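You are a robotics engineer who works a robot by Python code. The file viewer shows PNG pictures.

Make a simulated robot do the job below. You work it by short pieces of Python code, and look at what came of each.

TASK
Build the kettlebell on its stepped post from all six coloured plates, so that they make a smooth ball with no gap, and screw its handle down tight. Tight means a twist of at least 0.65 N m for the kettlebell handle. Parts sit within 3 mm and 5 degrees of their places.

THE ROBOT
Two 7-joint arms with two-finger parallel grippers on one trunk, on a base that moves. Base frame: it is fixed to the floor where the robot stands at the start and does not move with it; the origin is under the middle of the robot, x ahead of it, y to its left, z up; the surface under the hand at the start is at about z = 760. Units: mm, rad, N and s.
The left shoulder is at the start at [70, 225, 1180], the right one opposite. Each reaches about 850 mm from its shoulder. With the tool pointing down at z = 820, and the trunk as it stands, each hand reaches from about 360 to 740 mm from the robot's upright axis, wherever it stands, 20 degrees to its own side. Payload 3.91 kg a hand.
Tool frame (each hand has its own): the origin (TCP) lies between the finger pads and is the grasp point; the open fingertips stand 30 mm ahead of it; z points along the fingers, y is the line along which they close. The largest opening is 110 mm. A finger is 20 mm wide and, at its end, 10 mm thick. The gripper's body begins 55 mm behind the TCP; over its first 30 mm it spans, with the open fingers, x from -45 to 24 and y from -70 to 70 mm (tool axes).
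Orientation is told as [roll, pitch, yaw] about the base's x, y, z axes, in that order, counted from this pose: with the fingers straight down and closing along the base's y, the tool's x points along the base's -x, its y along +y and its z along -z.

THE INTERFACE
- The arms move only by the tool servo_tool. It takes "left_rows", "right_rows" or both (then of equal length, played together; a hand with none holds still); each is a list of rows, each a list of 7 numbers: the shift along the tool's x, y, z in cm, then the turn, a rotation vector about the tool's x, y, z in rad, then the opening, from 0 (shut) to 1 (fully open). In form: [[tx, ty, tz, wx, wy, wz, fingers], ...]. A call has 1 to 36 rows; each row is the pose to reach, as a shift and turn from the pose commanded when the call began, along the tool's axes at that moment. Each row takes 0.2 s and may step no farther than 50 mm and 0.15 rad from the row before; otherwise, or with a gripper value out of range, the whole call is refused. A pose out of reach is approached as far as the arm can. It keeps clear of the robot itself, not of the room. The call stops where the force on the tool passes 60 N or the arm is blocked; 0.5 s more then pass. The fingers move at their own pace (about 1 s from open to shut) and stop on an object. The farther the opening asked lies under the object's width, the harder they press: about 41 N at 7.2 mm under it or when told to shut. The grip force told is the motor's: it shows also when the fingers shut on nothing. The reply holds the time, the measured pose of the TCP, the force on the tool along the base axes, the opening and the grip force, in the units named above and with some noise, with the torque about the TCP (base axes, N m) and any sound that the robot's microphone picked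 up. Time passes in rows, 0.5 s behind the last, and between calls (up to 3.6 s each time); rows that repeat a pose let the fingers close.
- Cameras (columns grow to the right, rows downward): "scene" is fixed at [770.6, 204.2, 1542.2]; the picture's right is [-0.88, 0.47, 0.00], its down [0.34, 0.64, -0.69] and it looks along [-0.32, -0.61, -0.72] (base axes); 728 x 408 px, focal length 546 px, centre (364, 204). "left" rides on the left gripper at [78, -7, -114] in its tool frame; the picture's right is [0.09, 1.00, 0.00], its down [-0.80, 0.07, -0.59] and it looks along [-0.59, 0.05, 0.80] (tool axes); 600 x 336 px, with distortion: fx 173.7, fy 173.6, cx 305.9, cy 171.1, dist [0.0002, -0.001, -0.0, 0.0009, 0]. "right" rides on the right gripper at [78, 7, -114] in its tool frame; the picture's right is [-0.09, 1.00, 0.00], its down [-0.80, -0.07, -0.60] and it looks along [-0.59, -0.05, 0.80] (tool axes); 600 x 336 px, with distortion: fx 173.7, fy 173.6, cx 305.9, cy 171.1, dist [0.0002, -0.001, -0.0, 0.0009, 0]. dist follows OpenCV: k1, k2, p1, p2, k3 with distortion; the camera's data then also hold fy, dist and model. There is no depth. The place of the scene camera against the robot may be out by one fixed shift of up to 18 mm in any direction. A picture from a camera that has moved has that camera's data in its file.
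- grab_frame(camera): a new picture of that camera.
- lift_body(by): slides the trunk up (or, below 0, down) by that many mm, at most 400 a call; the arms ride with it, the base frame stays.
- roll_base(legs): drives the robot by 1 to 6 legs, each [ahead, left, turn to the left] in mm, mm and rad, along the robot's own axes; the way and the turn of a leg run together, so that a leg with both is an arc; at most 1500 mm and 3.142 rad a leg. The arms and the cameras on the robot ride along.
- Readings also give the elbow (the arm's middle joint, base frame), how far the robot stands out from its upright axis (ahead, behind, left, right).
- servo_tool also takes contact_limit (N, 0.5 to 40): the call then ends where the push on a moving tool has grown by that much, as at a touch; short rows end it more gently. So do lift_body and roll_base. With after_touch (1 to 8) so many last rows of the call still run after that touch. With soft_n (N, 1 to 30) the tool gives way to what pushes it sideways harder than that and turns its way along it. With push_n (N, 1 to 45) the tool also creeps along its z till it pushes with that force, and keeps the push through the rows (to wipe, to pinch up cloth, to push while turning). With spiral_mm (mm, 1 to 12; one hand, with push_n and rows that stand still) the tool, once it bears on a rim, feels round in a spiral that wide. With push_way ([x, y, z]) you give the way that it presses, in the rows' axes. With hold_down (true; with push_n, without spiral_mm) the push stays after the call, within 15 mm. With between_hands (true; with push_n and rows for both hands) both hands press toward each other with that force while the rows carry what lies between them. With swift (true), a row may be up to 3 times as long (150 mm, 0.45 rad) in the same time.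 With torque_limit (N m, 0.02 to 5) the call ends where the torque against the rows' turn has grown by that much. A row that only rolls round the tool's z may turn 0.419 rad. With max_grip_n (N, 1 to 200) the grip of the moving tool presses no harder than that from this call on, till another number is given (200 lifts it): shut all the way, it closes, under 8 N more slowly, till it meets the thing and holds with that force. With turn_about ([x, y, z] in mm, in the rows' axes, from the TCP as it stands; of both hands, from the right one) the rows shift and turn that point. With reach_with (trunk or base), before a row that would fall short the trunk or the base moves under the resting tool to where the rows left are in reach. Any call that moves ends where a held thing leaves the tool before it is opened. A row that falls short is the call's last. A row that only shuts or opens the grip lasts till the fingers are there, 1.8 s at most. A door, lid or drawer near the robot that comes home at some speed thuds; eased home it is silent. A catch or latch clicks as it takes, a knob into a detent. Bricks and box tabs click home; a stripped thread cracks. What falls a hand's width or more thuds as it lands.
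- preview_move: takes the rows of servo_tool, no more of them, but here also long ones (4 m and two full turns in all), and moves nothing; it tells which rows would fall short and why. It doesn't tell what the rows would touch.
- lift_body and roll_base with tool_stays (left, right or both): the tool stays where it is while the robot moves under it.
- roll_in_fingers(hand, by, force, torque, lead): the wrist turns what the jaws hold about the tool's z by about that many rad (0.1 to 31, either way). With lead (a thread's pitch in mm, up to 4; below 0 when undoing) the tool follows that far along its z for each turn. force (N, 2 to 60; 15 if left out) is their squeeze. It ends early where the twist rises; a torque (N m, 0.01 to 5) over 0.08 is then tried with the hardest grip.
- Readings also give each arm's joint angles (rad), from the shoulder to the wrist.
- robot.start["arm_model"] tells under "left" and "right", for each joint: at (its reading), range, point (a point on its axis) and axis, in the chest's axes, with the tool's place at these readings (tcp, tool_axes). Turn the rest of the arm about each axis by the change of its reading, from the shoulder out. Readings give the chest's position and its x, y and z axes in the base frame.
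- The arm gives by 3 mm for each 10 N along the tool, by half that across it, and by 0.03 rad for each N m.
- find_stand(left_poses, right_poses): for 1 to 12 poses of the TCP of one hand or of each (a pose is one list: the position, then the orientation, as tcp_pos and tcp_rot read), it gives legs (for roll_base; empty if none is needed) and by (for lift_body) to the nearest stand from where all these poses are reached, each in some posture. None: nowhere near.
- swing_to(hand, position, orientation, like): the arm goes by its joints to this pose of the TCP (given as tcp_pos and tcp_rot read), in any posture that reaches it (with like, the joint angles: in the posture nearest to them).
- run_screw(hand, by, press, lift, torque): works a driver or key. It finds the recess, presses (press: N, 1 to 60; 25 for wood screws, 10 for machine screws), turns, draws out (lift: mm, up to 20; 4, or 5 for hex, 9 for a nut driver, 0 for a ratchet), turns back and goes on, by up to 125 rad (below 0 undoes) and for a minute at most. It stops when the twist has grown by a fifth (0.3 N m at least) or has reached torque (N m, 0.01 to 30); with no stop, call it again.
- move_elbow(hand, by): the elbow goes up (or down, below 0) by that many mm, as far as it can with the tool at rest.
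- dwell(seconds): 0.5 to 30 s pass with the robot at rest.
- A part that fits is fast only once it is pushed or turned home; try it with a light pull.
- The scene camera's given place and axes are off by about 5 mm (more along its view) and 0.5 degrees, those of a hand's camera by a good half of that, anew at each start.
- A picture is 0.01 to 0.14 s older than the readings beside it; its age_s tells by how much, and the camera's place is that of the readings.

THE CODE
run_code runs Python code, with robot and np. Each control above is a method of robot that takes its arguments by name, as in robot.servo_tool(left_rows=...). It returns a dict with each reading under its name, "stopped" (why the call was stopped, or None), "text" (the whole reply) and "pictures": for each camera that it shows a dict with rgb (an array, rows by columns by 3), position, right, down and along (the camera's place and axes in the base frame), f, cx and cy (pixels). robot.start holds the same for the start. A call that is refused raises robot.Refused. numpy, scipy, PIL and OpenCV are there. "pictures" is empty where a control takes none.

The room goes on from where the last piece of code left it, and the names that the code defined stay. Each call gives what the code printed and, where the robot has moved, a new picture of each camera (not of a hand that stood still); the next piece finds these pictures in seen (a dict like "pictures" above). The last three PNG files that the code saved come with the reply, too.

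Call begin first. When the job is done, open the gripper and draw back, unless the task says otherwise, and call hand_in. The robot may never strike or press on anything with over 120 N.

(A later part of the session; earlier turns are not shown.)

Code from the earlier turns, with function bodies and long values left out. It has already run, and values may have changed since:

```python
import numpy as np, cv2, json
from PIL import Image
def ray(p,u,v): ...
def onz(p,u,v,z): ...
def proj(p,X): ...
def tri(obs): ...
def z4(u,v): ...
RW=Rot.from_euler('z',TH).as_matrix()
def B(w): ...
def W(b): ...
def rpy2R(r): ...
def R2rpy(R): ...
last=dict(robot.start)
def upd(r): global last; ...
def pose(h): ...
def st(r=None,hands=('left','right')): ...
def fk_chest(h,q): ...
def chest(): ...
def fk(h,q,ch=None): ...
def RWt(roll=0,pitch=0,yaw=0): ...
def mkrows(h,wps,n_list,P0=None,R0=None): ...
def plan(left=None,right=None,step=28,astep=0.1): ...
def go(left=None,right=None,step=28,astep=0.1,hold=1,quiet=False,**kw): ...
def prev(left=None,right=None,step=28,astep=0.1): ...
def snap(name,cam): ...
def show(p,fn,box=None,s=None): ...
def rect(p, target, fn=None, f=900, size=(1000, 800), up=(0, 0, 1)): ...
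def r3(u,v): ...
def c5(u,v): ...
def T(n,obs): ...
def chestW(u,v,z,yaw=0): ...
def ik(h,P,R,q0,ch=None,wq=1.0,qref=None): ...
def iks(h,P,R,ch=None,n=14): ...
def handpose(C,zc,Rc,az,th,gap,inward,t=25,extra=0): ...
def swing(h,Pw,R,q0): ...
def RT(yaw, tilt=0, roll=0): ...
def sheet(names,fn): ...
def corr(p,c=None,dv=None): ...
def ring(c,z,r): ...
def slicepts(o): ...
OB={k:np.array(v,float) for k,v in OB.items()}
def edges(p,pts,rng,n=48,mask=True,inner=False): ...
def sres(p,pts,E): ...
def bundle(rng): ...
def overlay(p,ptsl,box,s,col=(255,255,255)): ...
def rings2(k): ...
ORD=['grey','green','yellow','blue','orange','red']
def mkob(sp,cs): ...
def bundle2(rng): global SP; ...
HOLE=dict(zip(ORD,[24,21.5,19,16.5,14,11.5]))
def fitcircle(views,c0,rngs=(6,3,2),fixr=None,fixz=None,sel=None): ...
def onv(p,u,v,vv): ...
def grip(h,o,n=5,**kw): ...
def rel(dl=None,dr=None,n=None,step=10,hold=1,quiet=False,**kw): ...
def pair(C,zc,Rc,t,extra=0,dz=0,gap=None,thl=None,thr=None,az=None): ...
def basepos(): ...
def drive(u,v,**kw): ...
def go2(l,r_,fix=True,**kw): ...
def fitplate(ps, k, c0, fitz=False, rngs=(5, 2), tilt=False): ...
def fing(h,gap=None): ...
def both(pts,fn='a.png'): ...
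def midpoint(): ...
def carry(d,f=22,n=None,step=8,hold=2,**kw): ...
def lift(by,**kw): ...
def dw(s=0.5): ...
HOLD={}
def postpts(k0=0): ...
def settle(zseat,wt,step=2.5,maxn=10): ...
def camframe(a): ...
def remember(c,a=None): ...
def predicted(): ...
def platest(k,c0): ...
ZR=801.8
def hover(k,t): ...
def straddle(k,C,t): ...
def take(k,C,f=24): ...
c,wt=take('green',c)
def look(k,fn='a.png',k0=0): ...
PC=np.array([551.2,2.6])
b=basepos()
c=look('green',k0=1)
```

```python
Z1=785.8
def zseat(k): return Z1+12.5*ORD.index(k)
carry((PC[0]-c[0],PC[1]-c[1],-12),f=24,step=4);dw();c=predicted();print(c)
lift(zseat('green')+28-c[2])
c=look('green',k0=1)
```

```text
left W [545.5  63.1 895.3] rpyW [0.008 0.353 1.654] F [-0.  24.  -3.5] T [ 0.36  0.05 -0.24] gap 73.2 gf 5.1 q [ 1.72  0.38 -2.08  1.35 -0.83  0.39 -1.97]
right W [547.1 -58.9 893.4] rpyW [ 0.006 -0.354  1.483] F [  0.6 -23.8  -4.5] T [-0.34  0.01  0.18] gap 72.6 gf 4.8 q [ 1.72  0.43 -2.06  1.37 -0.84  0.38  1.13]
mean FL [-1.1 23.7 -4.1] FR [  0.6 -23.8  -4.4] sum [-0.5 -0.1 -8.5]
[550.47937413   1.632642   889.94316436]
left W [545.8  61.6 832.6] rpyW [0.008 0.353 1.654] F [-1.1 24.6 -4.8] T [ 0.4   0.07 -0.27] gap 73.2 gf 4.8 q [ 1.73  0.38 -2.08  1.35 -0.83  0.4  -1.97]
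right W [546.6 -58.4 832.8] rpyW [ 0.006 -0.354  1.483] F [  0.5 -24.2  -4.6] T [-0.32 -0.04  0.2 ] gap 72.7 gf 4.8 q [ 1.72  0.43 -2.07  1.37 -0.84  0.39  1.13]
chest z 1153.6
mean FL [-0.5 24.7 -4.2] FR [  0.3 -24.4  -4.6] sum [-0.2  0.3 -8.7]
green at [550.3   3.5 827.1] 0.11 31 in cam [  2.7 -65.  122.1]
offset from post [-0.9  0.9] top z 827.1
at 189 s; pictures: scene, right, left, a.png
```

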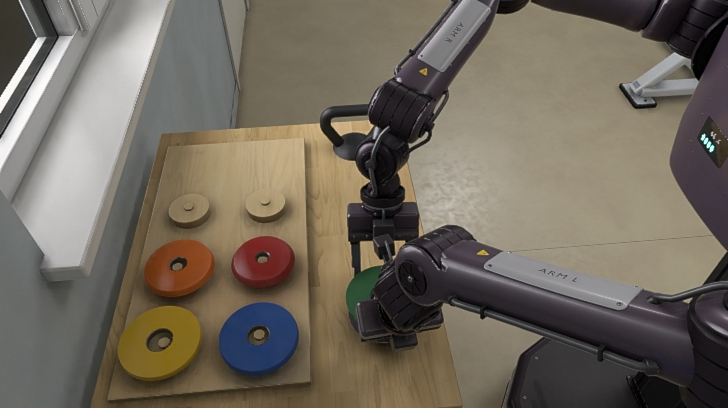

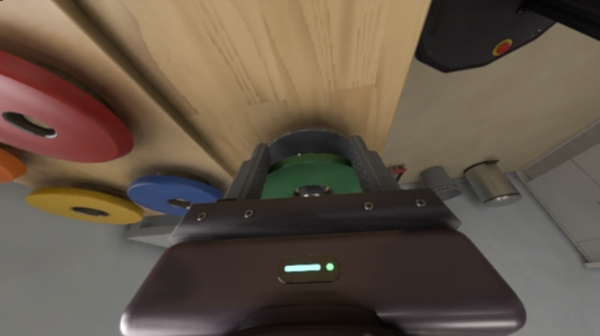

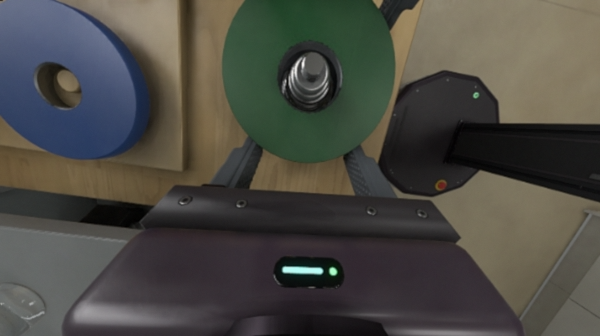

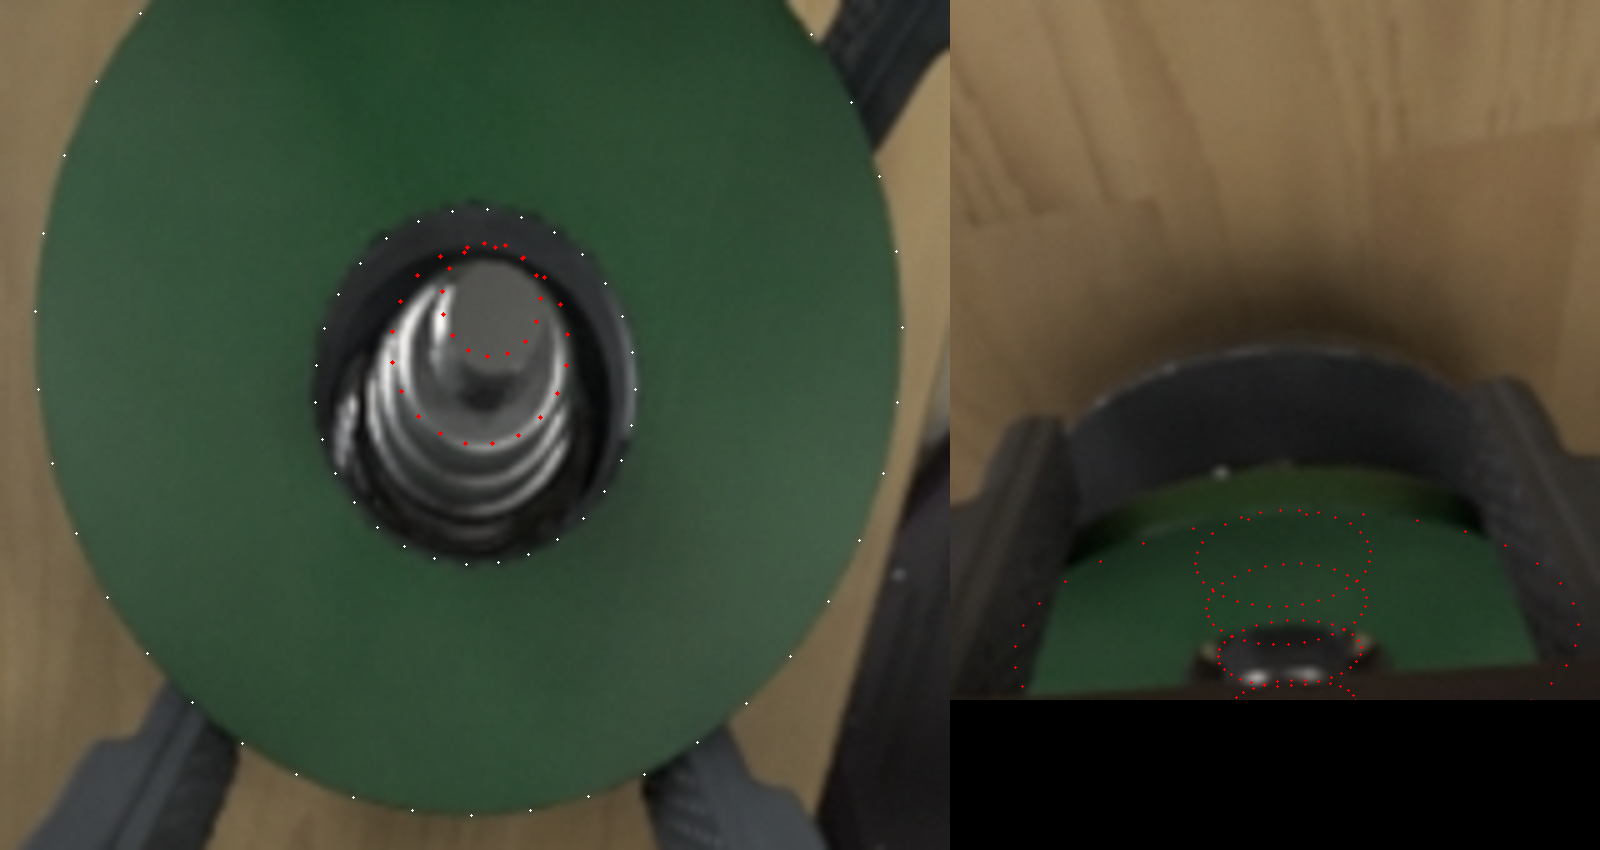

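```python
lift(-13)
settle(zseat('green'),wt)
c=look('green',k0=1)
```

```text
left W [545.7  62.5 819.5] rpyW [0.004 0.354 1.656] F [-0.3 24.1 -3.8] T [ 0.37  0.01 -0.23] gap 73.2 gf 4.8 q [ 1.72  0.38 -2.07  1.34 -0.83  0.39 -1.98]
right W [545.4 -58.5 818.8] rpyW [ 0.006 -0.354  1.483] F [ -0.2 -24.2  -4.9] T [-0.36  0.    0.18] gap 72.7 gf 5.1 q [ 1.71  0.43 -2.07  1.37 -0.84  0.38  1.13]
chest z 1144.2
mean FL [-0.3 24.1 -4.2] FR [  0.  -23.6  -4. ] sum [-0.3  0.5 -8.2]
   plate [ 0.4 -0.9] above seat 14.1
mean FL [-0.6 23.3 -3.9] FR [  0.4 -23.7  -4.4] sum [-0.1 -0.4 -8.4]
   plate [ 0.5 -0.4] above seat 11.2
mean FL [-0.8 23.3 -3.7] FR [  0.3 -23.1  -3.4] sum [-0.5  0.3 -7.1]
   plate [-0.5 -0.2] above seat 9.9
mean FL [ 0.1 24.6 -0.8] FR [ -1.6 -24.8   1.1] sum [-1.5 -0.2  0.3]
   plate [-0.6 -0.1] above seat 9.5
mean FL [ 0.1 24.8 -0.5] FR [ -0.9 -24.5   1.9] sum [-0.8  0.3  1.4]
green at [550.7   2.3 808.1] 0.1 30 in cam [  2.6 -65.  121.8]
offset from post [-0.5 -0.3] top z 808.1
at 195 s; pictures: scene, right, left, a.png
```

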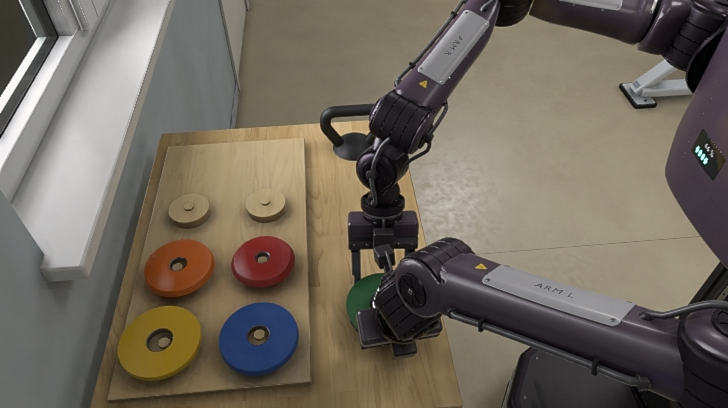

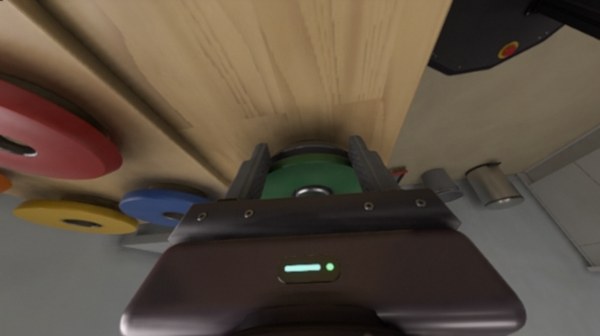

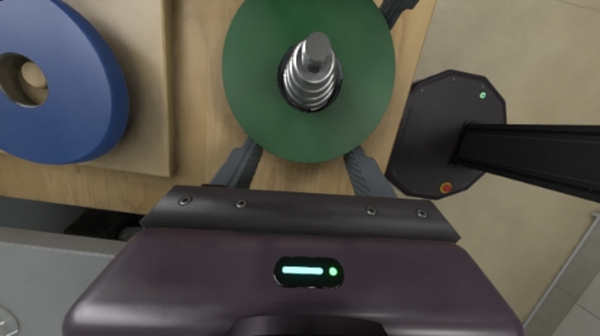

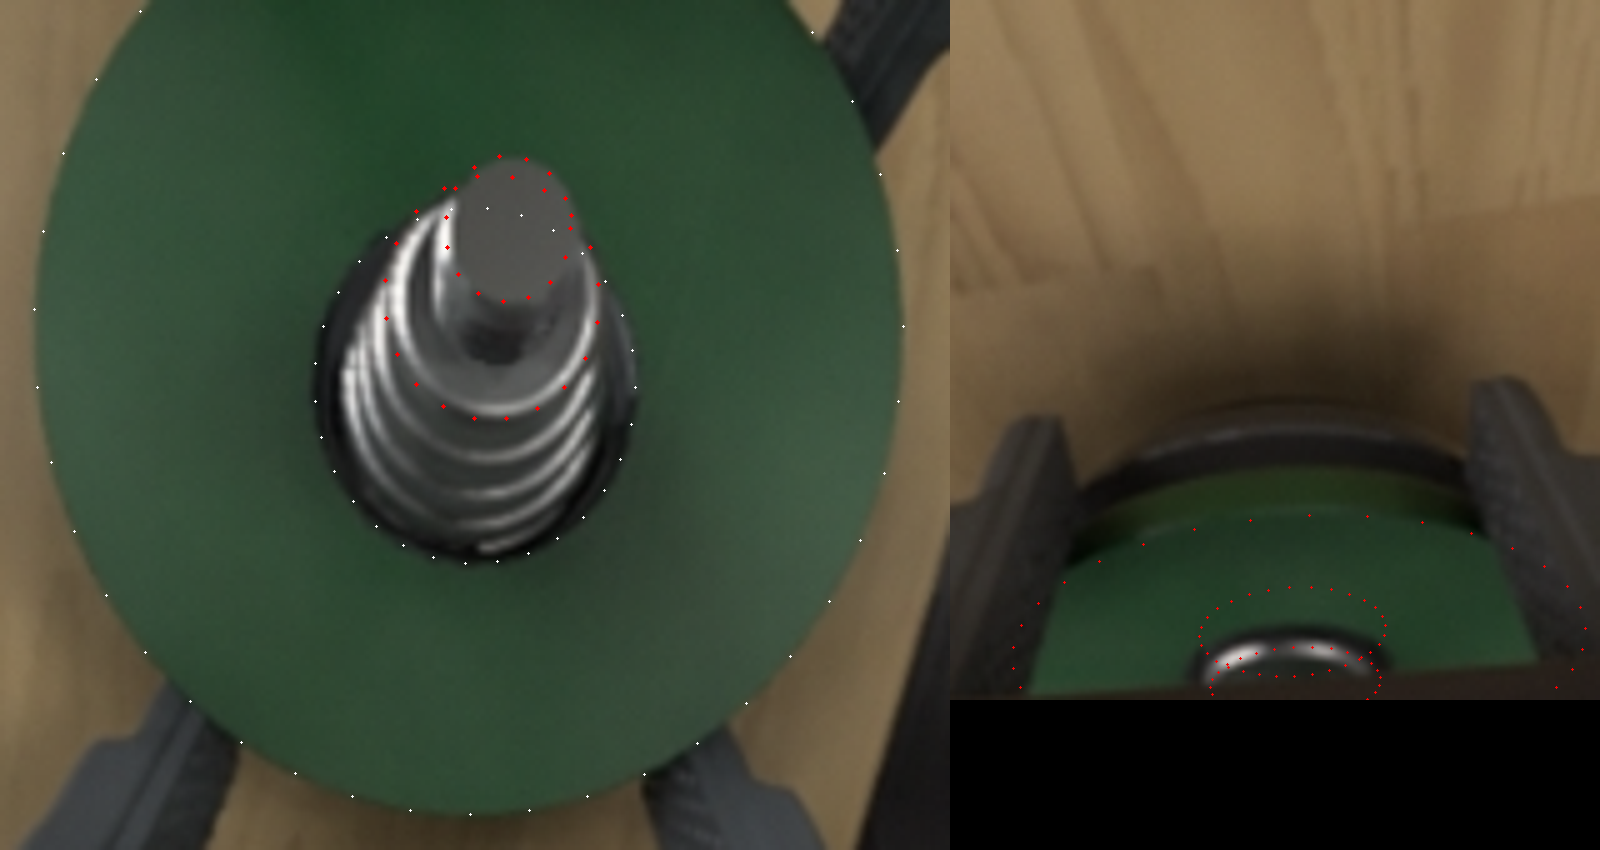

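```python
def ease(k,n=8,d=1.5):
    c=predicted()
    for i in range(n):
        rel(dl=(0,d,0),dr=(0,-d,0),n=2,hold=1,quiet=True);FL,FR=dw();c,a=platest(k,c-[0,0,1]);print('    above seat',round(c[2]-zseat(k),1),'gaps',last['left_finger_gap'],last['right_finger_gap'])
        if abs(FL[1])<1.2 and abs(FR[1])<1.2: break
    return c
c=ease('green',10)
```

```text
mean FL [-0.7 21.9 -0.4] FR [  0.4 -22.5   1. ] sum [-0.3 -0.6  0.6]
green at [553.    2.3 807.3] 0.1 30 in cam [  2.5 -65.1 121.9]
    above seat 9.0 gaps 73.3 72.7
mean FL [-0.2 17.3 -1.5] FR [ -0.9 -18.8   1. ] sum [-1.2 -1.5 -0.5]
green at [551.3   2.9 807.9] 0.07 30 in cam [  2.6 -65.1 122.1]
    above seat 9.6 gaps 73.3 72.7
mean FL [ 0.  15.4 -1.2] FR [ -0.2 -16.3  -1.3] sum [-0.2 -0.9 -2.4]
green at [551.3   2.9 806.3] 0.11 30 in cam [  2.5 -65.2 122.1]
    above seat 8.0 gaps 73.3 72.7
mean FL [-0.5 13.1 -1.2] FR [  0.9 -12.9  -2.1] sum [ 0.4  0.2 -3.3]
green at [550.2   1.1 808.4] 0.09 30 in cam [  2.5 -65.2 122.2]
    above seat 10.1 gaps 73.3 72.7
mean FL [ 1.3  9.5 -1.9] FR [ 1.2 -9.5 -2.4] sum [ 2.5 -0.1 -4.3]
green at [550.5   2.9 807. ] 0.12 30 in cam [  2.5 -65.3 122.3]
    above seat 8.7 gaps 73.3 72.8
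mean FL [ 1.5  7.2 -2.6] FR [ 1.2 -7.6 -1.1] sum [ 2.7 -0.3 -3.6]
green at [551.8   1.5 807.4] 0.09 30 in cam [  2.5 -65.4 122.4]
    above seat 9.1 gaps 73.3 72.8
mean FL [ 2.2  4.3 -3.3] FR [ 0.1 -5.7 -0.9] sum [ 2.3 -1.3 -4.2]
green at [550.8   2.2 807.3] 0.12 30 in cam [  2.7 -65.8 122.7]
    above seat 9.0 gaps 72.6 72.2
mean FL [ 2.   3.7 -3.3] FR [ 0.2 -4.2 -1.3] sum [ 2.1 -0.5 -4.6]
green at [551.    2.8 805.5] 0.1 30 in cam [  3.1 -66.6 123.7]
    above seat 7.2 gaps 72.5 72.3
mean FL [ 1.   4.1 -3.8] FR [ 0.1 -3.9 -3.8] sum [ 1.2  0.3 -7.6]
green at [550.3   3.8 799.2] 0.17 33 in cam [  3.3 -69.  128.3]
    above seat 0.9 gaps 72.5 71.6
mean FL [-0.1  2.8 -3.6] FR [ 0.8 -2.7 -2.9] sum [ 0.7  0.1 -6.5]
green at [549.9   3.1 799.1] 0.13 34 in cam [  2.6 -71.  130. ]
    above seat 0.8 gaps 72.5 71.5
at 208 s; pictures: scene, right, left
```

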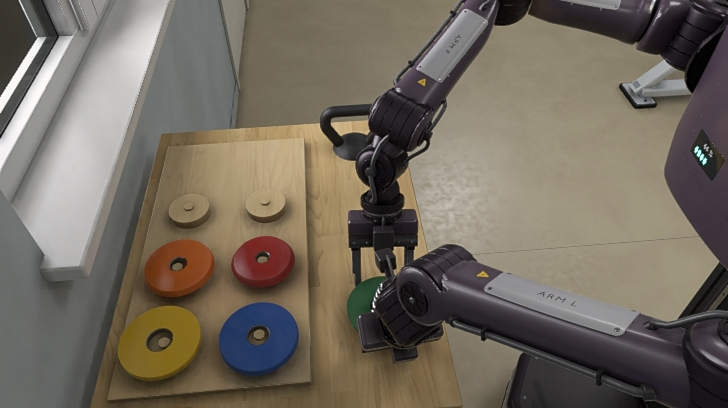

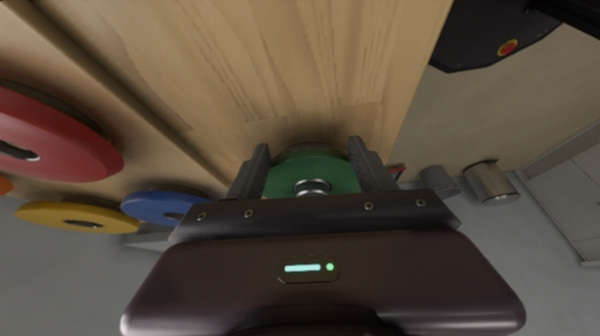

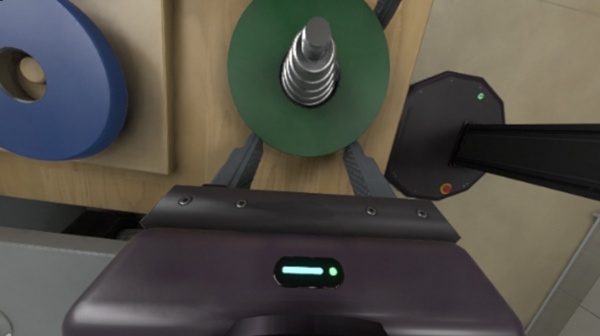

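```python
def finish(k,dz=None):
    rel(dl=(0,4,0),dr=(0,-4,0),step=1,hold=1);dw()
    rel(dl=(0,10,0),dr=(0,-10,0),step=4,hold=1);dw()
    c,a=platest(k,[*PC,zseat(k)]);print('above seat',round(c[2]-zseat(k),1))
    dz=dz or 915-pose('left')[0][2]
    rel(dl=(0,0,dz/3),dr=(0,0,dz/3),step=20);b=snap('side','right')
    rel(dl=(0,0,dz*2/3),dr=(0,0,dz*2/3),step=20)
    c,a=platest(k,[*PC,zseat(k)])
    rect(corr(b),(*PC,zseat(k)),'a.png',f=1100,size=(1000,700))
    return c
c=finish('green')
```

```text
left W [546.6  68.  814. ] rpyW [1.000e-03 3.810e-01 1.648e+00] F [-0.2 -0.2 -0.3] T [ 0.04 -0.01  0.02] gap 72.4 gf 0.3 q [ 1.72  0.41 -2.07  1.36 -0.81  0.4  -1.99]
right W [546.2 -64.9 811.9] rpyW [ 0.    -0.38   1.492] F [ 0.1  0.1 -0.3] T [ 0.04 -0.03  0.01] gap 71.8 gf 0.0 q [ 1.72  0.47 -2.06  1.38 -0.83  0.39  1.11]
mean FL [-0.1  0.5  0.6] FR [-0.2 -0.2  0.2] sum [-0.3  0.3  0.8]
left W [544.9  80.3 811.4] rpyW [0.003 0.381 1.649] F [ 0.4  0.9 -0.6] T [ 0.    0.02 -0.02] gap 72.3 gf 0.1 q [ 1.73  0.44 -2.08  1.38 -0.81  0.4  -2.01]
right W [544.7 -75.7 813.3] rpyW [ 0.    -0.38   1.492] F [-0.5  0.4 -0.1] T [ 0.03 -0.02 -0.03] gap 71.8 gf 0.0 q [ 1.72  0.49 -2.06  1.39 -0.83  0.4   1.09]
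mean FL [ 0.1 -0.   0. ] FR [-0.2  0.   0.1] sum [-0.1  0.   0.1]
green at [550.3   2.5 797.7] 0.13 31 in cam [  4.5 -83.4 128.9]
above seat -0.6
left W [545.7  79.7 846.5] rpyW [0.003 0.381 1.649] F [ 1.3  0.2 -0.3] T [ 0.01 -0.01  0.  ] gap 72.3 gf 0.2 q [ 1.79  0.46 -2.05  1.41 -0.86  0.43 -1.99]
right W [545.5 -75.6 847.9] rpyW [ 0.    -0.38   1.492] F [0.5 0.  0. ] T [-0.04  0.    0.01] gap 71.8 gf 0.0 q [ 1.78  0.51 -2.04  1.42 -0.89  0.43  1.1 ]
left W [544.8  78.4 916.8] rpyW [0.003 0.381 1.649] F [-0.5 -0.5 -0.2] T [ 0.   -0.01 -0.02] gap 72.3 gf 0.1 q [ 1.91  0.47 -2.01  1.44 -0.96  0.51 -1.97]
right W [543.4 -73.4 914.8] rpyW [ 0.    -0.38   1.492] F [-0.7  0.1  0. ] T [-0.01 -0.   -0.03] gap 71.8 gf 0.0 q [ 1.91  0.52 -2.    1.46 -0.99  0.5   1.13]
green at [550.1   2.7 798.9] 0.05 48 in cam [   0.  -108.1  228.9]
at 214 s; pictures: scene, right, left, a.png
```

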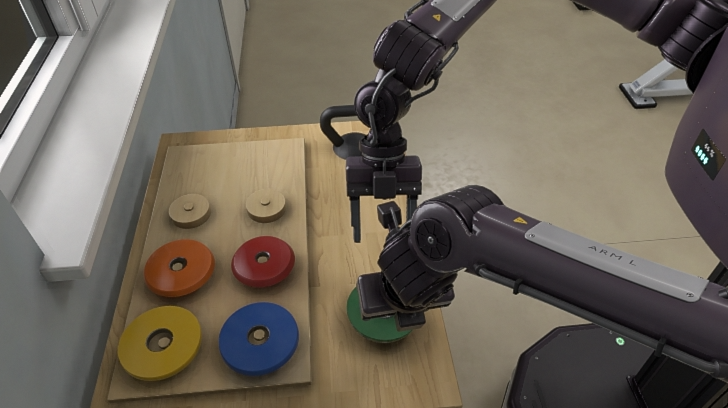

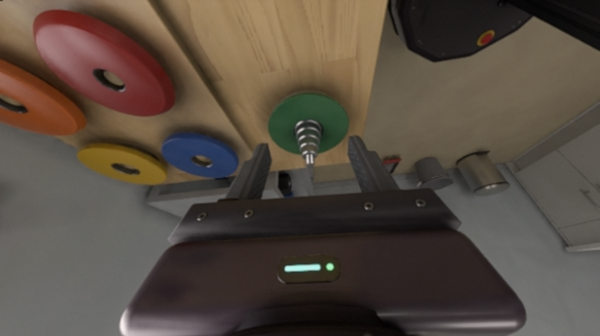

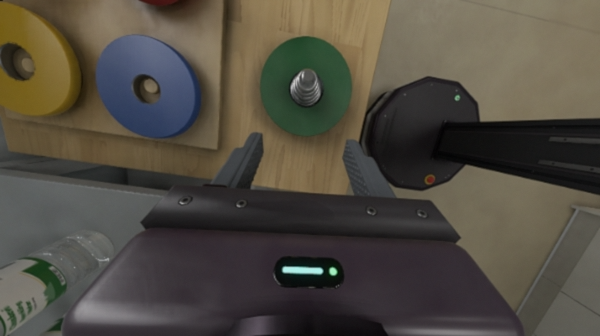

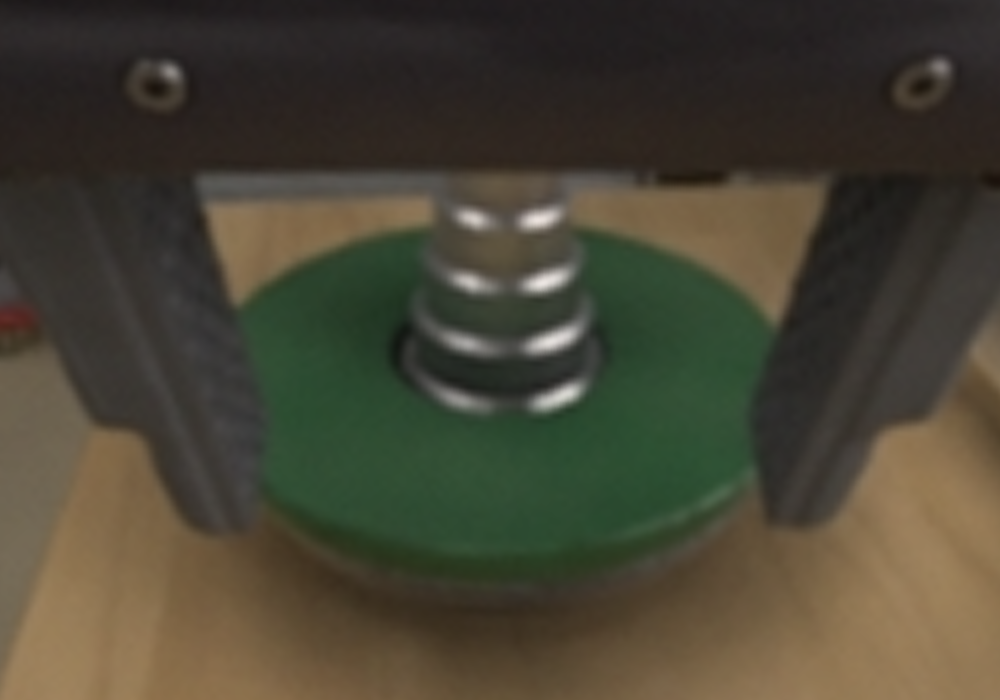

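```python
def tcpc(h):
    a=snap('tmp',h);P,R=pose(h);return (W(np.array(a['position'])-R@[78,-7 if h=='left' else 7,-114])+W(P))/2
drive(185,15)
l,r_=pair(OB['blue'][:2],ZR,60,25,extra=30,dz=70)
go(left=l,right=r_)
c,a=platest('blue',[*OB['blue'][:2],ZR])
for h,s,home in(('left',1,l),('right',-1,r_)):
    R=home[1];Rw=RW.T@R;n=Rw[:,0]*s
    tip=30*Rw[:,2]-10*n
    P=np.array([c[0],c[1]+s*33,ZR+8])-tip
    go(**{h:(P,R,0.4)},step=15,contact_limit=5)
    zs=[]
    for k in range(14):
        r=rel(**{'dl' if s>0 else 'dr':(0,0,-1.5)},n=1,hold=2,quiet=True);F=W(r[h+'_force']);z=(tcpc(h)+tip)[2];zs.append((round(z,1),round(F[2],1)))
        if F[2]>4: break
    print(h,zs)
    rel(**{'dl' if s>0 else 'dr':(0,0,20)},quiet=True);go(**{h:home})
```

```text
left W [757.5  81.  916.8] rpyW [0.003 0.382 1.652] F [ 0.8 -0.4 -0.4] T [0.01 0.01 0.02] gap 72.3 gf 0.0 q [ 1.92  0.48 -2.    1.45 -0.96  0.5  -1.96]
right W [757.7 -72.6 913.1] rpyW [ 0.004 -0.378  1.494] F [-0.1  0.4 -0.1] T [-0.02 -0.01 -0.02] gap 71.8 gf 0.0 q [ 1.91  0.53 -2.    1.47 -0.99  0.5   1.13]
base [1.83797e+02 1.04760e+01 1.00000e-03] chest z 1134.0
left W [742.7 131.8 890.6] rpyW [0.003 0.382 1.652] F [-0.2  0.5  0.3] T [ 0.02 -0.    0.  ] gap 72.3 gf 0.0 q [ 1.9   0.62 -2.05  1.53 -0.94  0.47 -2.04]
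right W [742.6 -59.8 892.6] rpyW [-0.005 -0.386  1.489] F [-1.1  0.2 -0.7] T [-0.01 -0.    0.02] gap 71.8 gf 0.1 q [ 1.86  0.54 -1.98  1.52 -0.95  0.43  1.17]
  >> ["left joints allow a turn about the tool's z of: [1.222, -5.236]", "right joints allow a turn about the tool's z of: [2.094, -4.538]"]
blue at [750.2  36.9 803. ] 0.16 41 in cam [   1.2 -121.5  195. ]
left W [750.2  72.7 841.7] rpyW [-0.006  0.384  1.651] F [ 0.4 -0.   0.1] T [ 0.01  0.02 -0.02] gap 43.9 gf 0.0 q [ 1.77  0.45 -2.03  1.43 -0.86  0.39 -1.98]
  >> ["left joints allow a turn about the tool's z of: [1.396, -5.236]"]
left [(np.float64(807.9), np.float64(-0.8)), (np.float64(807.5), np.float64(0.8)), (np.float64(806.6), np.float64(-0.5)), (np.float64(803.7), np.float64(-1.2)), (np.float64(802.6), np.float64(-0.3)), (np.float64(801.2), np.float64(2.1)), (np.float64(801.4), np.float64(5.4))]
left W [742.  132.2 889.7] rpyW [-0.003  0.384  1.649] F [0.2 0.6 0. ] T [-0.03 -0.01 -0.01] gap 71.8 gf 0.1 q [ 1.89  0.62 -2.04  1.53 -0.95  0.46 -2.05]
  >> ["left joints allow a turn about the tool's z of: [1.222, -5.236]"]
right W [749.5   0.9 839.4] rpyW [-1.000e-03 -3.840e-01  1.489e+00] F [-0.9  0.4  0.3] T [0.01 0.02 0.01] gap 43.5 gf 0.1 q [ 1.72  0.35 -1.97  1.37 -0.89  0.36  1.21]
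  >> ["right joints allow a turn about the tool's z of: [2.094, -4.538]"]
right [(np.float64(806.9), np.float64(0.1)), (np.float64(804.9), np.float64(0.4)), (np.float64(804.1), np.float64(-0.2)), (np.float64(802.4), np.float64(0.8)), (np.float64(801.4), np.float64(1.3)), (np.float64(801.4), np.float64(6.3))]
right W [743.6 -58.5 891.9] rpyW [ 0.008 -0.384  1.495] F [-0.1 -0.  -0.5] T [0.04 0.02 0.  ] gap 71.5 gf 0.0 q [ 1.85  0.53 -1.97  1.49 -0.97  0.44  1.15]
  >> ["right joints allow a turn about the tool's z of: [2.094, -4.538]"]
at 239 s; pictures: scene, right, left
```

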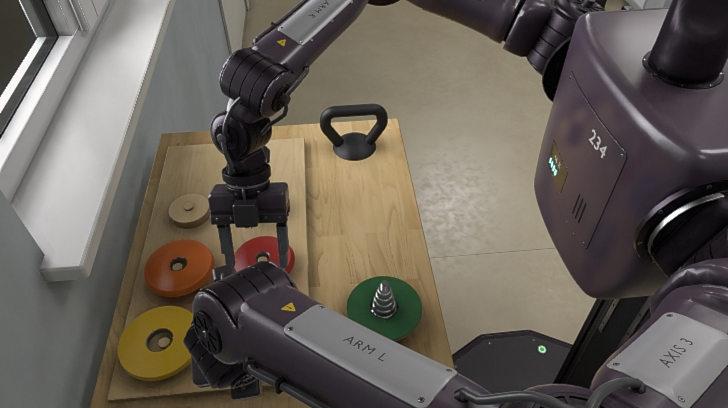

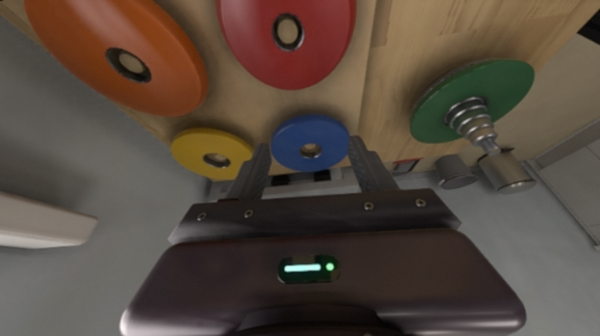

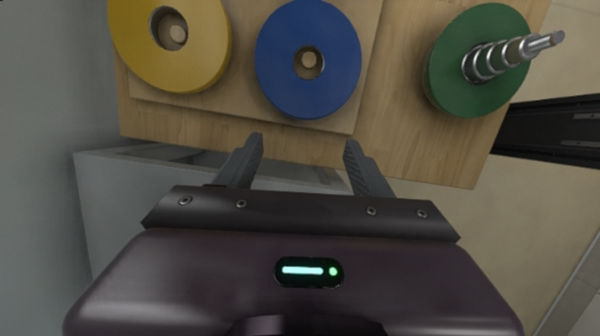

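```python
l,r_=pair(OB['blue'][:2],ZR,60,25,extra=12,dz=90)
go(left=l,right=r_)
lift(-35)
drive(195,15)
l,r_=pair(OB['yellow'][:2],ZR-12.5,OB['yellow'][4],27.5,extra=10,dz=45)
prev(left=l,right=r_)
for h,t in(('left',l),('right',r_)):
    q,e,pts=ik(h,B(t[0]),t[1],np.array(last[h+'_joint angles']));print(q.round(2),round(e,1),[W(p).round(0) for p in pts[3:6]])
```

```text
left W [744.2 113.5 911.9] rpyW [-0.003  0.384  1.649] F [-0.7 -1.4 -0.2] T [-0.04 -0.03 -0.02] gap 71.8 gf 0.0 q [ 1.92  0.58 -2.01  1.52 -0.98  0.48 -2.01]
right W [745.6 -43.3 912.3] rpyW [-0.002 -0.385  1.487] F [ 0.3 -0.1  0.1] T [ 0.    0.07 -0.02] gap 71.5 gf 0.1 q [ 1.89  0.49 -1.97  1.48 -0.98  0.46  1.2 ]
  >> ["left joints allow a turn about the tool's z of: [1.222, -5.236]", "right joints allow a turn about the tool's z of: [1.92, -4.538]"]
left W [744.4 116.6 877. ] rpyW [0.002 0.383 1.653] F [ 0.4 -0.5 -0.1] T [-0.01 -0.02  0.01] gap 71.8 gf 0.0 q [ 1.92  0.58 -2.03  1.52 -0.96  0.5  -2.01]
right W [745.5 -43.8 876.9] rpyW [-0.002 -0.385  1.489] F [ 0.1  0.5 -0.6] T [ 0.02 -0.01  0.03] gap 71.5 gf 0.0 q [ 1.88  0.49 -1.97  1.48 -0.97  0.46  1.2 ]
chest z 1100.5
left W [757.4 115.1 877.4] rpyW [0.008 0.382 1.651] F [-0.2 -0.1  0.7] T [-0.03  0.03 -0.01] gap 71.8 gf 0.2 q [ 1.92  0.57 -2.03  1.51 -0.97  0.5  -2.01]
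right W [758.9 -42.7 875.8] rpyW [ 0.    -0.385  1.487] F [-0.4 -1.2  0.7] T [0.03 0.02 0.  ] gap 71.5 gf 0.2 q [ 1.88  0.49 -1.97  1.48 -0.97  0.46  1.2 ]
base [1.92145e+02 1.56680e+01 3.00000e-03] chest z 1100.4
every row is in reach
[ 1.71  0.   -2.42  0.48 -0.77  1.07 -2.12] 0.0 [array([ 563.,  231., 1127.]), array([ 835.,  156., 1078.]), array([ 889.,  178., 1032.])]
[ 1.71 -0.03 -2.42  0.47 -0.75  1.06  1.08] 0.0 [array([ 564., -184., 1126.]), array([ 833., -100., 1078.]), array([ 889., -119., 1032.])]
at 242 s; pictures: scene, right, left
```

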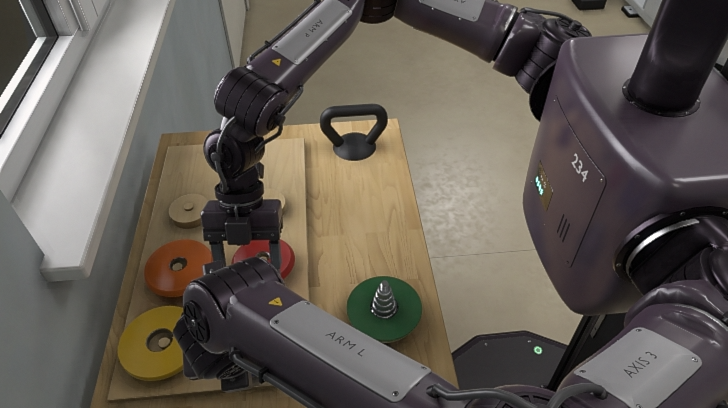

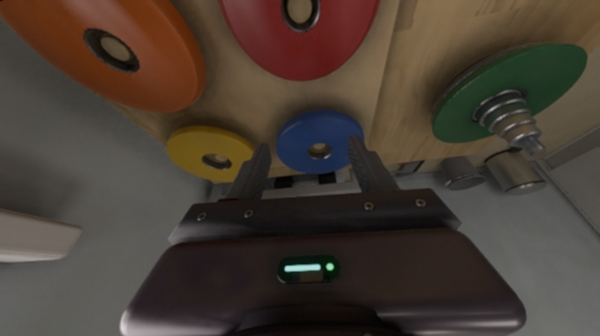

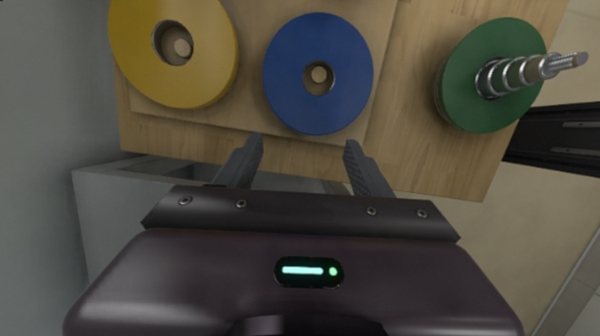

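```python
c=hover('yellow',27.5)
r=straddle('yellow',c,27.5)
assert not r.get('stopped')
c,wt=take('yellow',c,f=22)
```

```text
left W [893.1 108.6 857.5] rpyW [-0.004  0.386  1.654] F [-0.4 -0.8 -0.3] T [0.03 0.01 0.01] gap 71.8 gf 0.1 q [ 1.72  0.04 -2.33  0.53 -0.87  0.99 -2.2 ]
right W [892.  -47.6 857.2] rpyW [-0.    -0.385  1.489] F [-1.2  0.2  0. ] T [-0.    0.01 -0.02] gap 71.5 gf 0.0 q [ 1.71 -0.02 -2.31  0.49 -0.89  0.98  0.96]
  >> ["left joints allow a turn about the tool's z of: [1.222, -5.411]", "right joints allow a turn about the tool's z of: [2.094, -4.363]"]
yellow at [900.6  29.  803.4] 0.07 39 in cam [  1.4 -96.3 167.3]
(array([901.00724114,  28.83668193, 801.8       ]), 0.33, 39)
left W [896.2 104.1 810. ] rpyW [-0.     0.385  1.645] F [ 0.4  0.6 -0.1] T [ 0.   -0.01  0.  ] gap 71.8 gf 0.0 q [ 1.62 -0.01 -2.38  0.43 -0.76  1.01 -2.16]
right W [896.2 -47.2 810.5] rpyW [ 0.002 -0.382  1.494] F [-0.2  0.2  0.1] T [-0.04  0.01  0.  ] gap 71.5 gf 0.1 q [ 1.59 -0.08 -2.41  0.36 -0.76  1.04  1.02]
  >> ["left joints allow a turn about the tool's z of: [1.047, -5.236]", "right joints allow a turn about the tool's z of: [1.92, -4.363]"]
err [ 0.7 -0.6 -1.1] [ 0.6 -0.2 -0.6]
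left tcp by camera [895.7 103.5 809.6]
right tcp by camera [897.3 -47.5 810.6]
left W [894.3  96.8 809.9] rpyW [-0.     0.385  1.647] F [0.1 0.4 0.4] T [-0.    0.03  0.02] gap 71.8 gf 0.1 q [ 1.61 -0.02 -2.38  0.43 -0.76  1.   -2.15]
right W [896.  -38.3 811.6] rpyW [ 0.002 -0.382  1.494] F [ 0.8 -0.   0.1] T [-0.02  0.01  0.06] gap 71.5 gf 0.1 q [ 1.58 -0.1  -2.42  0.34 -0.75  1.04  1.04]
left W [897.7  94.2 809.6] rpyW [-0.003  0.365  1.659] F [-0.1 21.6 -2.7] T [ 0.4   0.01 -0.04] gap 73.0 gf 4.1 q [ 1.61 -0.04 -2.41  0.4  -0.76  1.01 -2.12]
right W [898.2 -34.  810. ] rpyW [-1.000e-03 -3.600e-01  1.491e+00] F [ -1.2 -21.8  -1.4] T [-0.4   0.08  0.26] gap 72.7 gf 4.2 q [ 1.58 -0.12 -2.46  0.31 -0.72  1.07  1.08]
yellow at [902.3  31.  803.1] 0.13 31 in cam [  3.3 -69.4 122.9]
left W [897.5  94.1 817.4] rpyW [-0.002  0.359  1.659] F [ 1.5 23.7 -5.1] T [ 0.44  0.01 -0.07] gap 73.0 gf 3.8 q [ 1.61 -0.04 -2.4   0.41 -0.78  1.01 -2.13]
right W [898.1 -34.9 817.6] rpyW [ 0.002 -0.358  1.49 ] F [ -0.5 -23.7  -4.8] T [-0.48  0.05  0.23] gap 72.7 gf 4.3 q [ 1.59 -0.12 -2.45  0.34 -0.73  1.06  1.08]
chest z 1109.5
mean FL [ 0.7 22.8 -4.8] FR [ -1.  -23.1  -4.7] sum [-0.3 -0.3 -9.6]
yellow at [902.5  30.8 812.4] 0.16 31 in cam [  3.3 -69.3 122.9]
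at 253 s; pictures: scene, right, left
```

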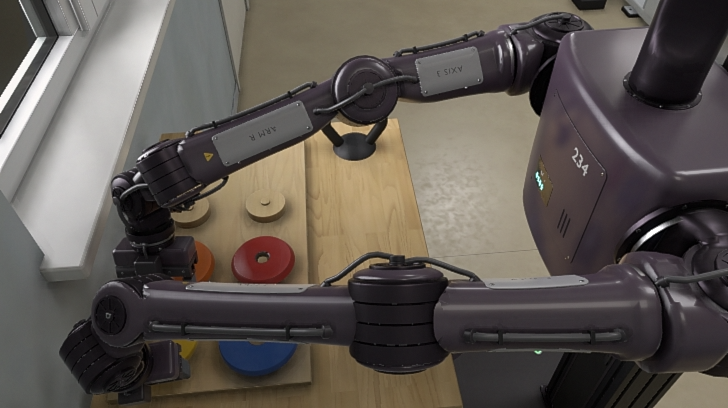

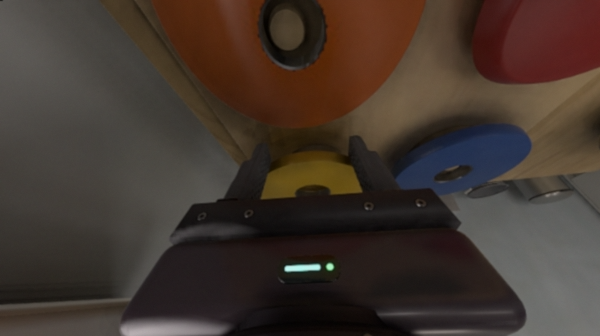

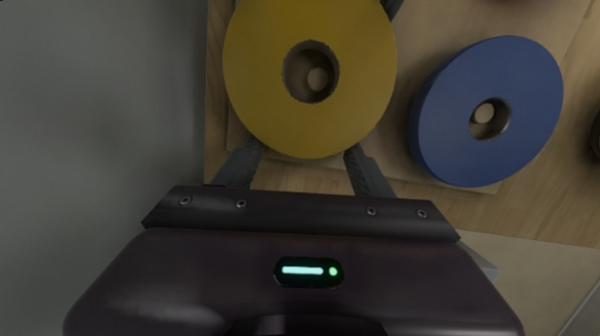

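```python
PC=np.array([550.9,2.7])
lift(903-c[2]);dw();c=predicted()
b=basepos();drive(b[0]+680-c[0],b[1]+PC[1]-c[1]);dw()
c,a=platest('yellow',predicted());remember(c,a)
carry((PC[0]-c[0]+2,PC[1]-c[1],0),step=10)
c=look('yellow',k0=2)
```

```text
left W [897.9  93.3 906.3] rpyW [-1.000e-03  3.590e-01  1.659e+00] F [ 1.3 22.5 -4.7] T [ 0.46  0.05 -0.04] gap 73.0 gf 4.0 q [ 1.62 -0.04 -2.39  0.41 -0.78  1.   -2.14]
right W [899.1 -35.  907.8] rpyW [ 0.002 -0.358  1.49 ] F [ -0.4 -22.9  -4.8] T [-0.46  0.03  0.15] gap 72.5 gf 4.4 q [ 1.59 -0.12 -2.44  0.33 -0.75  1.05  1.07]
chest z 1198.7
mean FL [ 0.7 22.5 -4.5] FR [ -0.9 -22.8  -3.9] sum [-0.2 -0.3 -8.4]
left W [677.2  65.6 909.2] rpyW [0.002 0.358 1.662] F [ 1.  21.8 -5.3] T [ 0.39 -0.05 -0.16] gap 72.9 gf 4.7 q [ 1.62 -0.04 -2.4   0.43 -0.76  1.   -2.11]
right W [675.2 -62.6 909.3] rpyW [ 0.002 -0.361  1.487] F [  0.7 -20.5  -5.2] T [-0.45  0.07  0.18] gap 72.9 gf 5.5 q [ 1.59 -0.12 -2.43  0.33 -0.76  1.04  1.06]
base [-2.5037e+01 -1.6115e+01  5.0000e-03] chest z 1200.9
mean FL [ 0.3 21.9 -4.9] FR [ -0.8 -21.9  -4.7] sum [-0.5  0.  -9.6]
yellow at [681.7   1.7 902.8] 0.14 31 in cam [  3.4 -69.  122.5]
left W [545.3  66.4 906.2] rpyW [0.002 0.354 1.665] F [ 0.7 22.3 -5.2] T [ 0.46 -0.05 -0.06] gap 73.3 gf 4.9 q [ 1.78  0.47 -2.05  1.42 -0.88  0.4  -2.  ]
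right W [543.8 -62.4 904.9] rpyW [ 0.004 -0.353  1.485] F [ -0.7 -22.4  -4.2] T [-0.43  0.1   0.09] gap 73.0 gf 5.5 q [ 1.69  0.43 -1.91  1.37 -0.99  0.33  1.11]
mean FL [ 0.4 22.2 -5.1] FR [  0.1 -22.5  -4.2] sum [ 0.5 -0.2 -9.3]
yellow at [548.4   2.7 900.1] 0.23 31 in cam [  3.4 -69.2 122.6]
offset from post [-2.5 -0. ] top z 900.1
at 262 s; pictures: scene, right, left, a.png
```

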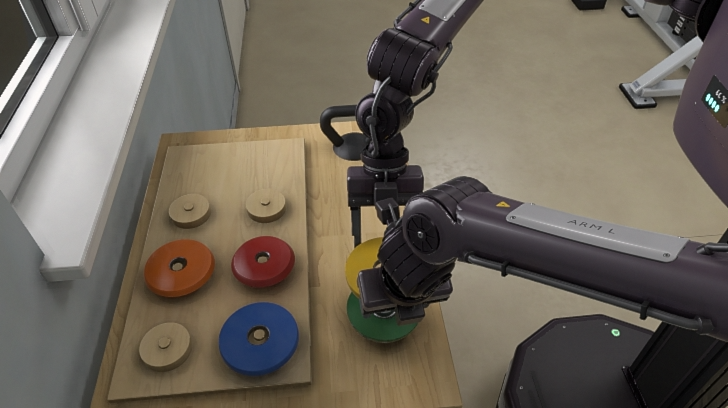

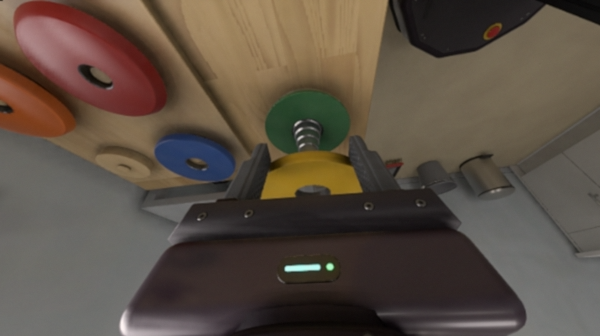

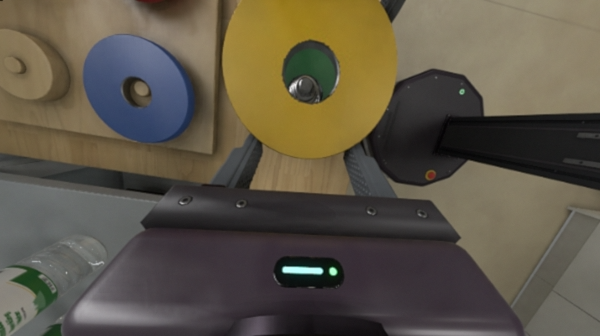

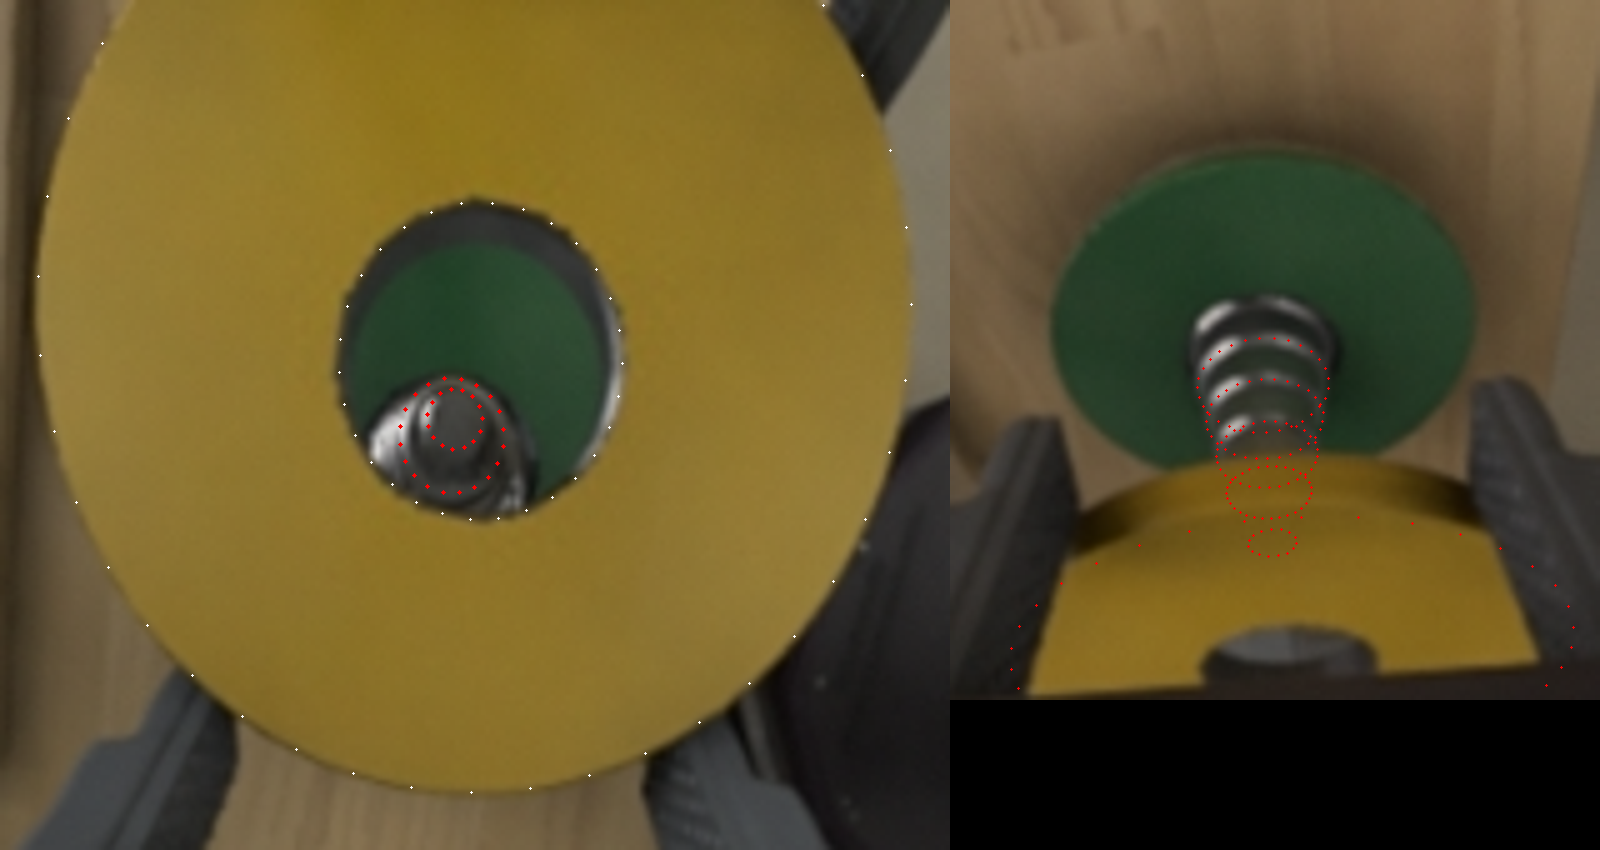

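```python
carry((PC[0]-c[0],PC[1]-c[1],-12),step=4);dw();c=predicted();print(c)
lift(zseat('yellow')+26-c[2])
c=look('yellow',k0=2)
```

```text
left W [545.7  66.1 894.7] rpyW [0.004 0.354 1.665] F [ 0.1 21.6 -4.9] T [ 0.4  -0.01 -0.05] gap 73.3 gf 5.9 q [ 1.75  0.46 -2.06  1.4  -0.87  0.4  -2.01]
right W [546.4 -62.2 894.7] rpyW [ 0.002 -0.351  1.485] F [ -1.1 -23.   -4.9] T [-0.53  0.06  0.12] gap 73.0 gf 6.6 q [ 1.67  0.42 -1.92  1.35 -0.97  0.32  1.1 ]
mean FL [ 0.1 22.5 -4.8] FR [  0.5 -22.7  -4.6] sum [ 0.6 -0.1 -9.4]
[551.95596863   1.42924753 888.24833148]
left W [547.   66.1 843.8] rpyW [0.003 0.355 1.665] F [-0.1 21.4 -5.7] T [ 0.42 -0.03 -0.06] gap 73.3 gf 5.2 q [ 1.75  0.46 -2.07  1.4  -0.86  0.4  -2.01]
right W [546.3 -61.9 844.6] rpyW [ 0.002 -0.353  1.486] F [ -0.8 -21.3  -4. ] T [-0.41  0.08  0.11] gap 73.1 gf 5.8 q [ 1.67  0.41 -1.92  1.34 -0.97  0.33  1.1 ]
chest z 1151.1
mean FL [ 0.4 22.1 -4.5] FR [ -0.3 -22.   -4.2] sum [ 0.1  0.1 -8.8]
yellow at [549.1   2.7 837. ] 0.09 28 in cam [  3.5 -69.1 122.5]
offset from post [-1.8  0. ] top z 837.0
at 265 s; pictures: scene, right, left, a.png
```

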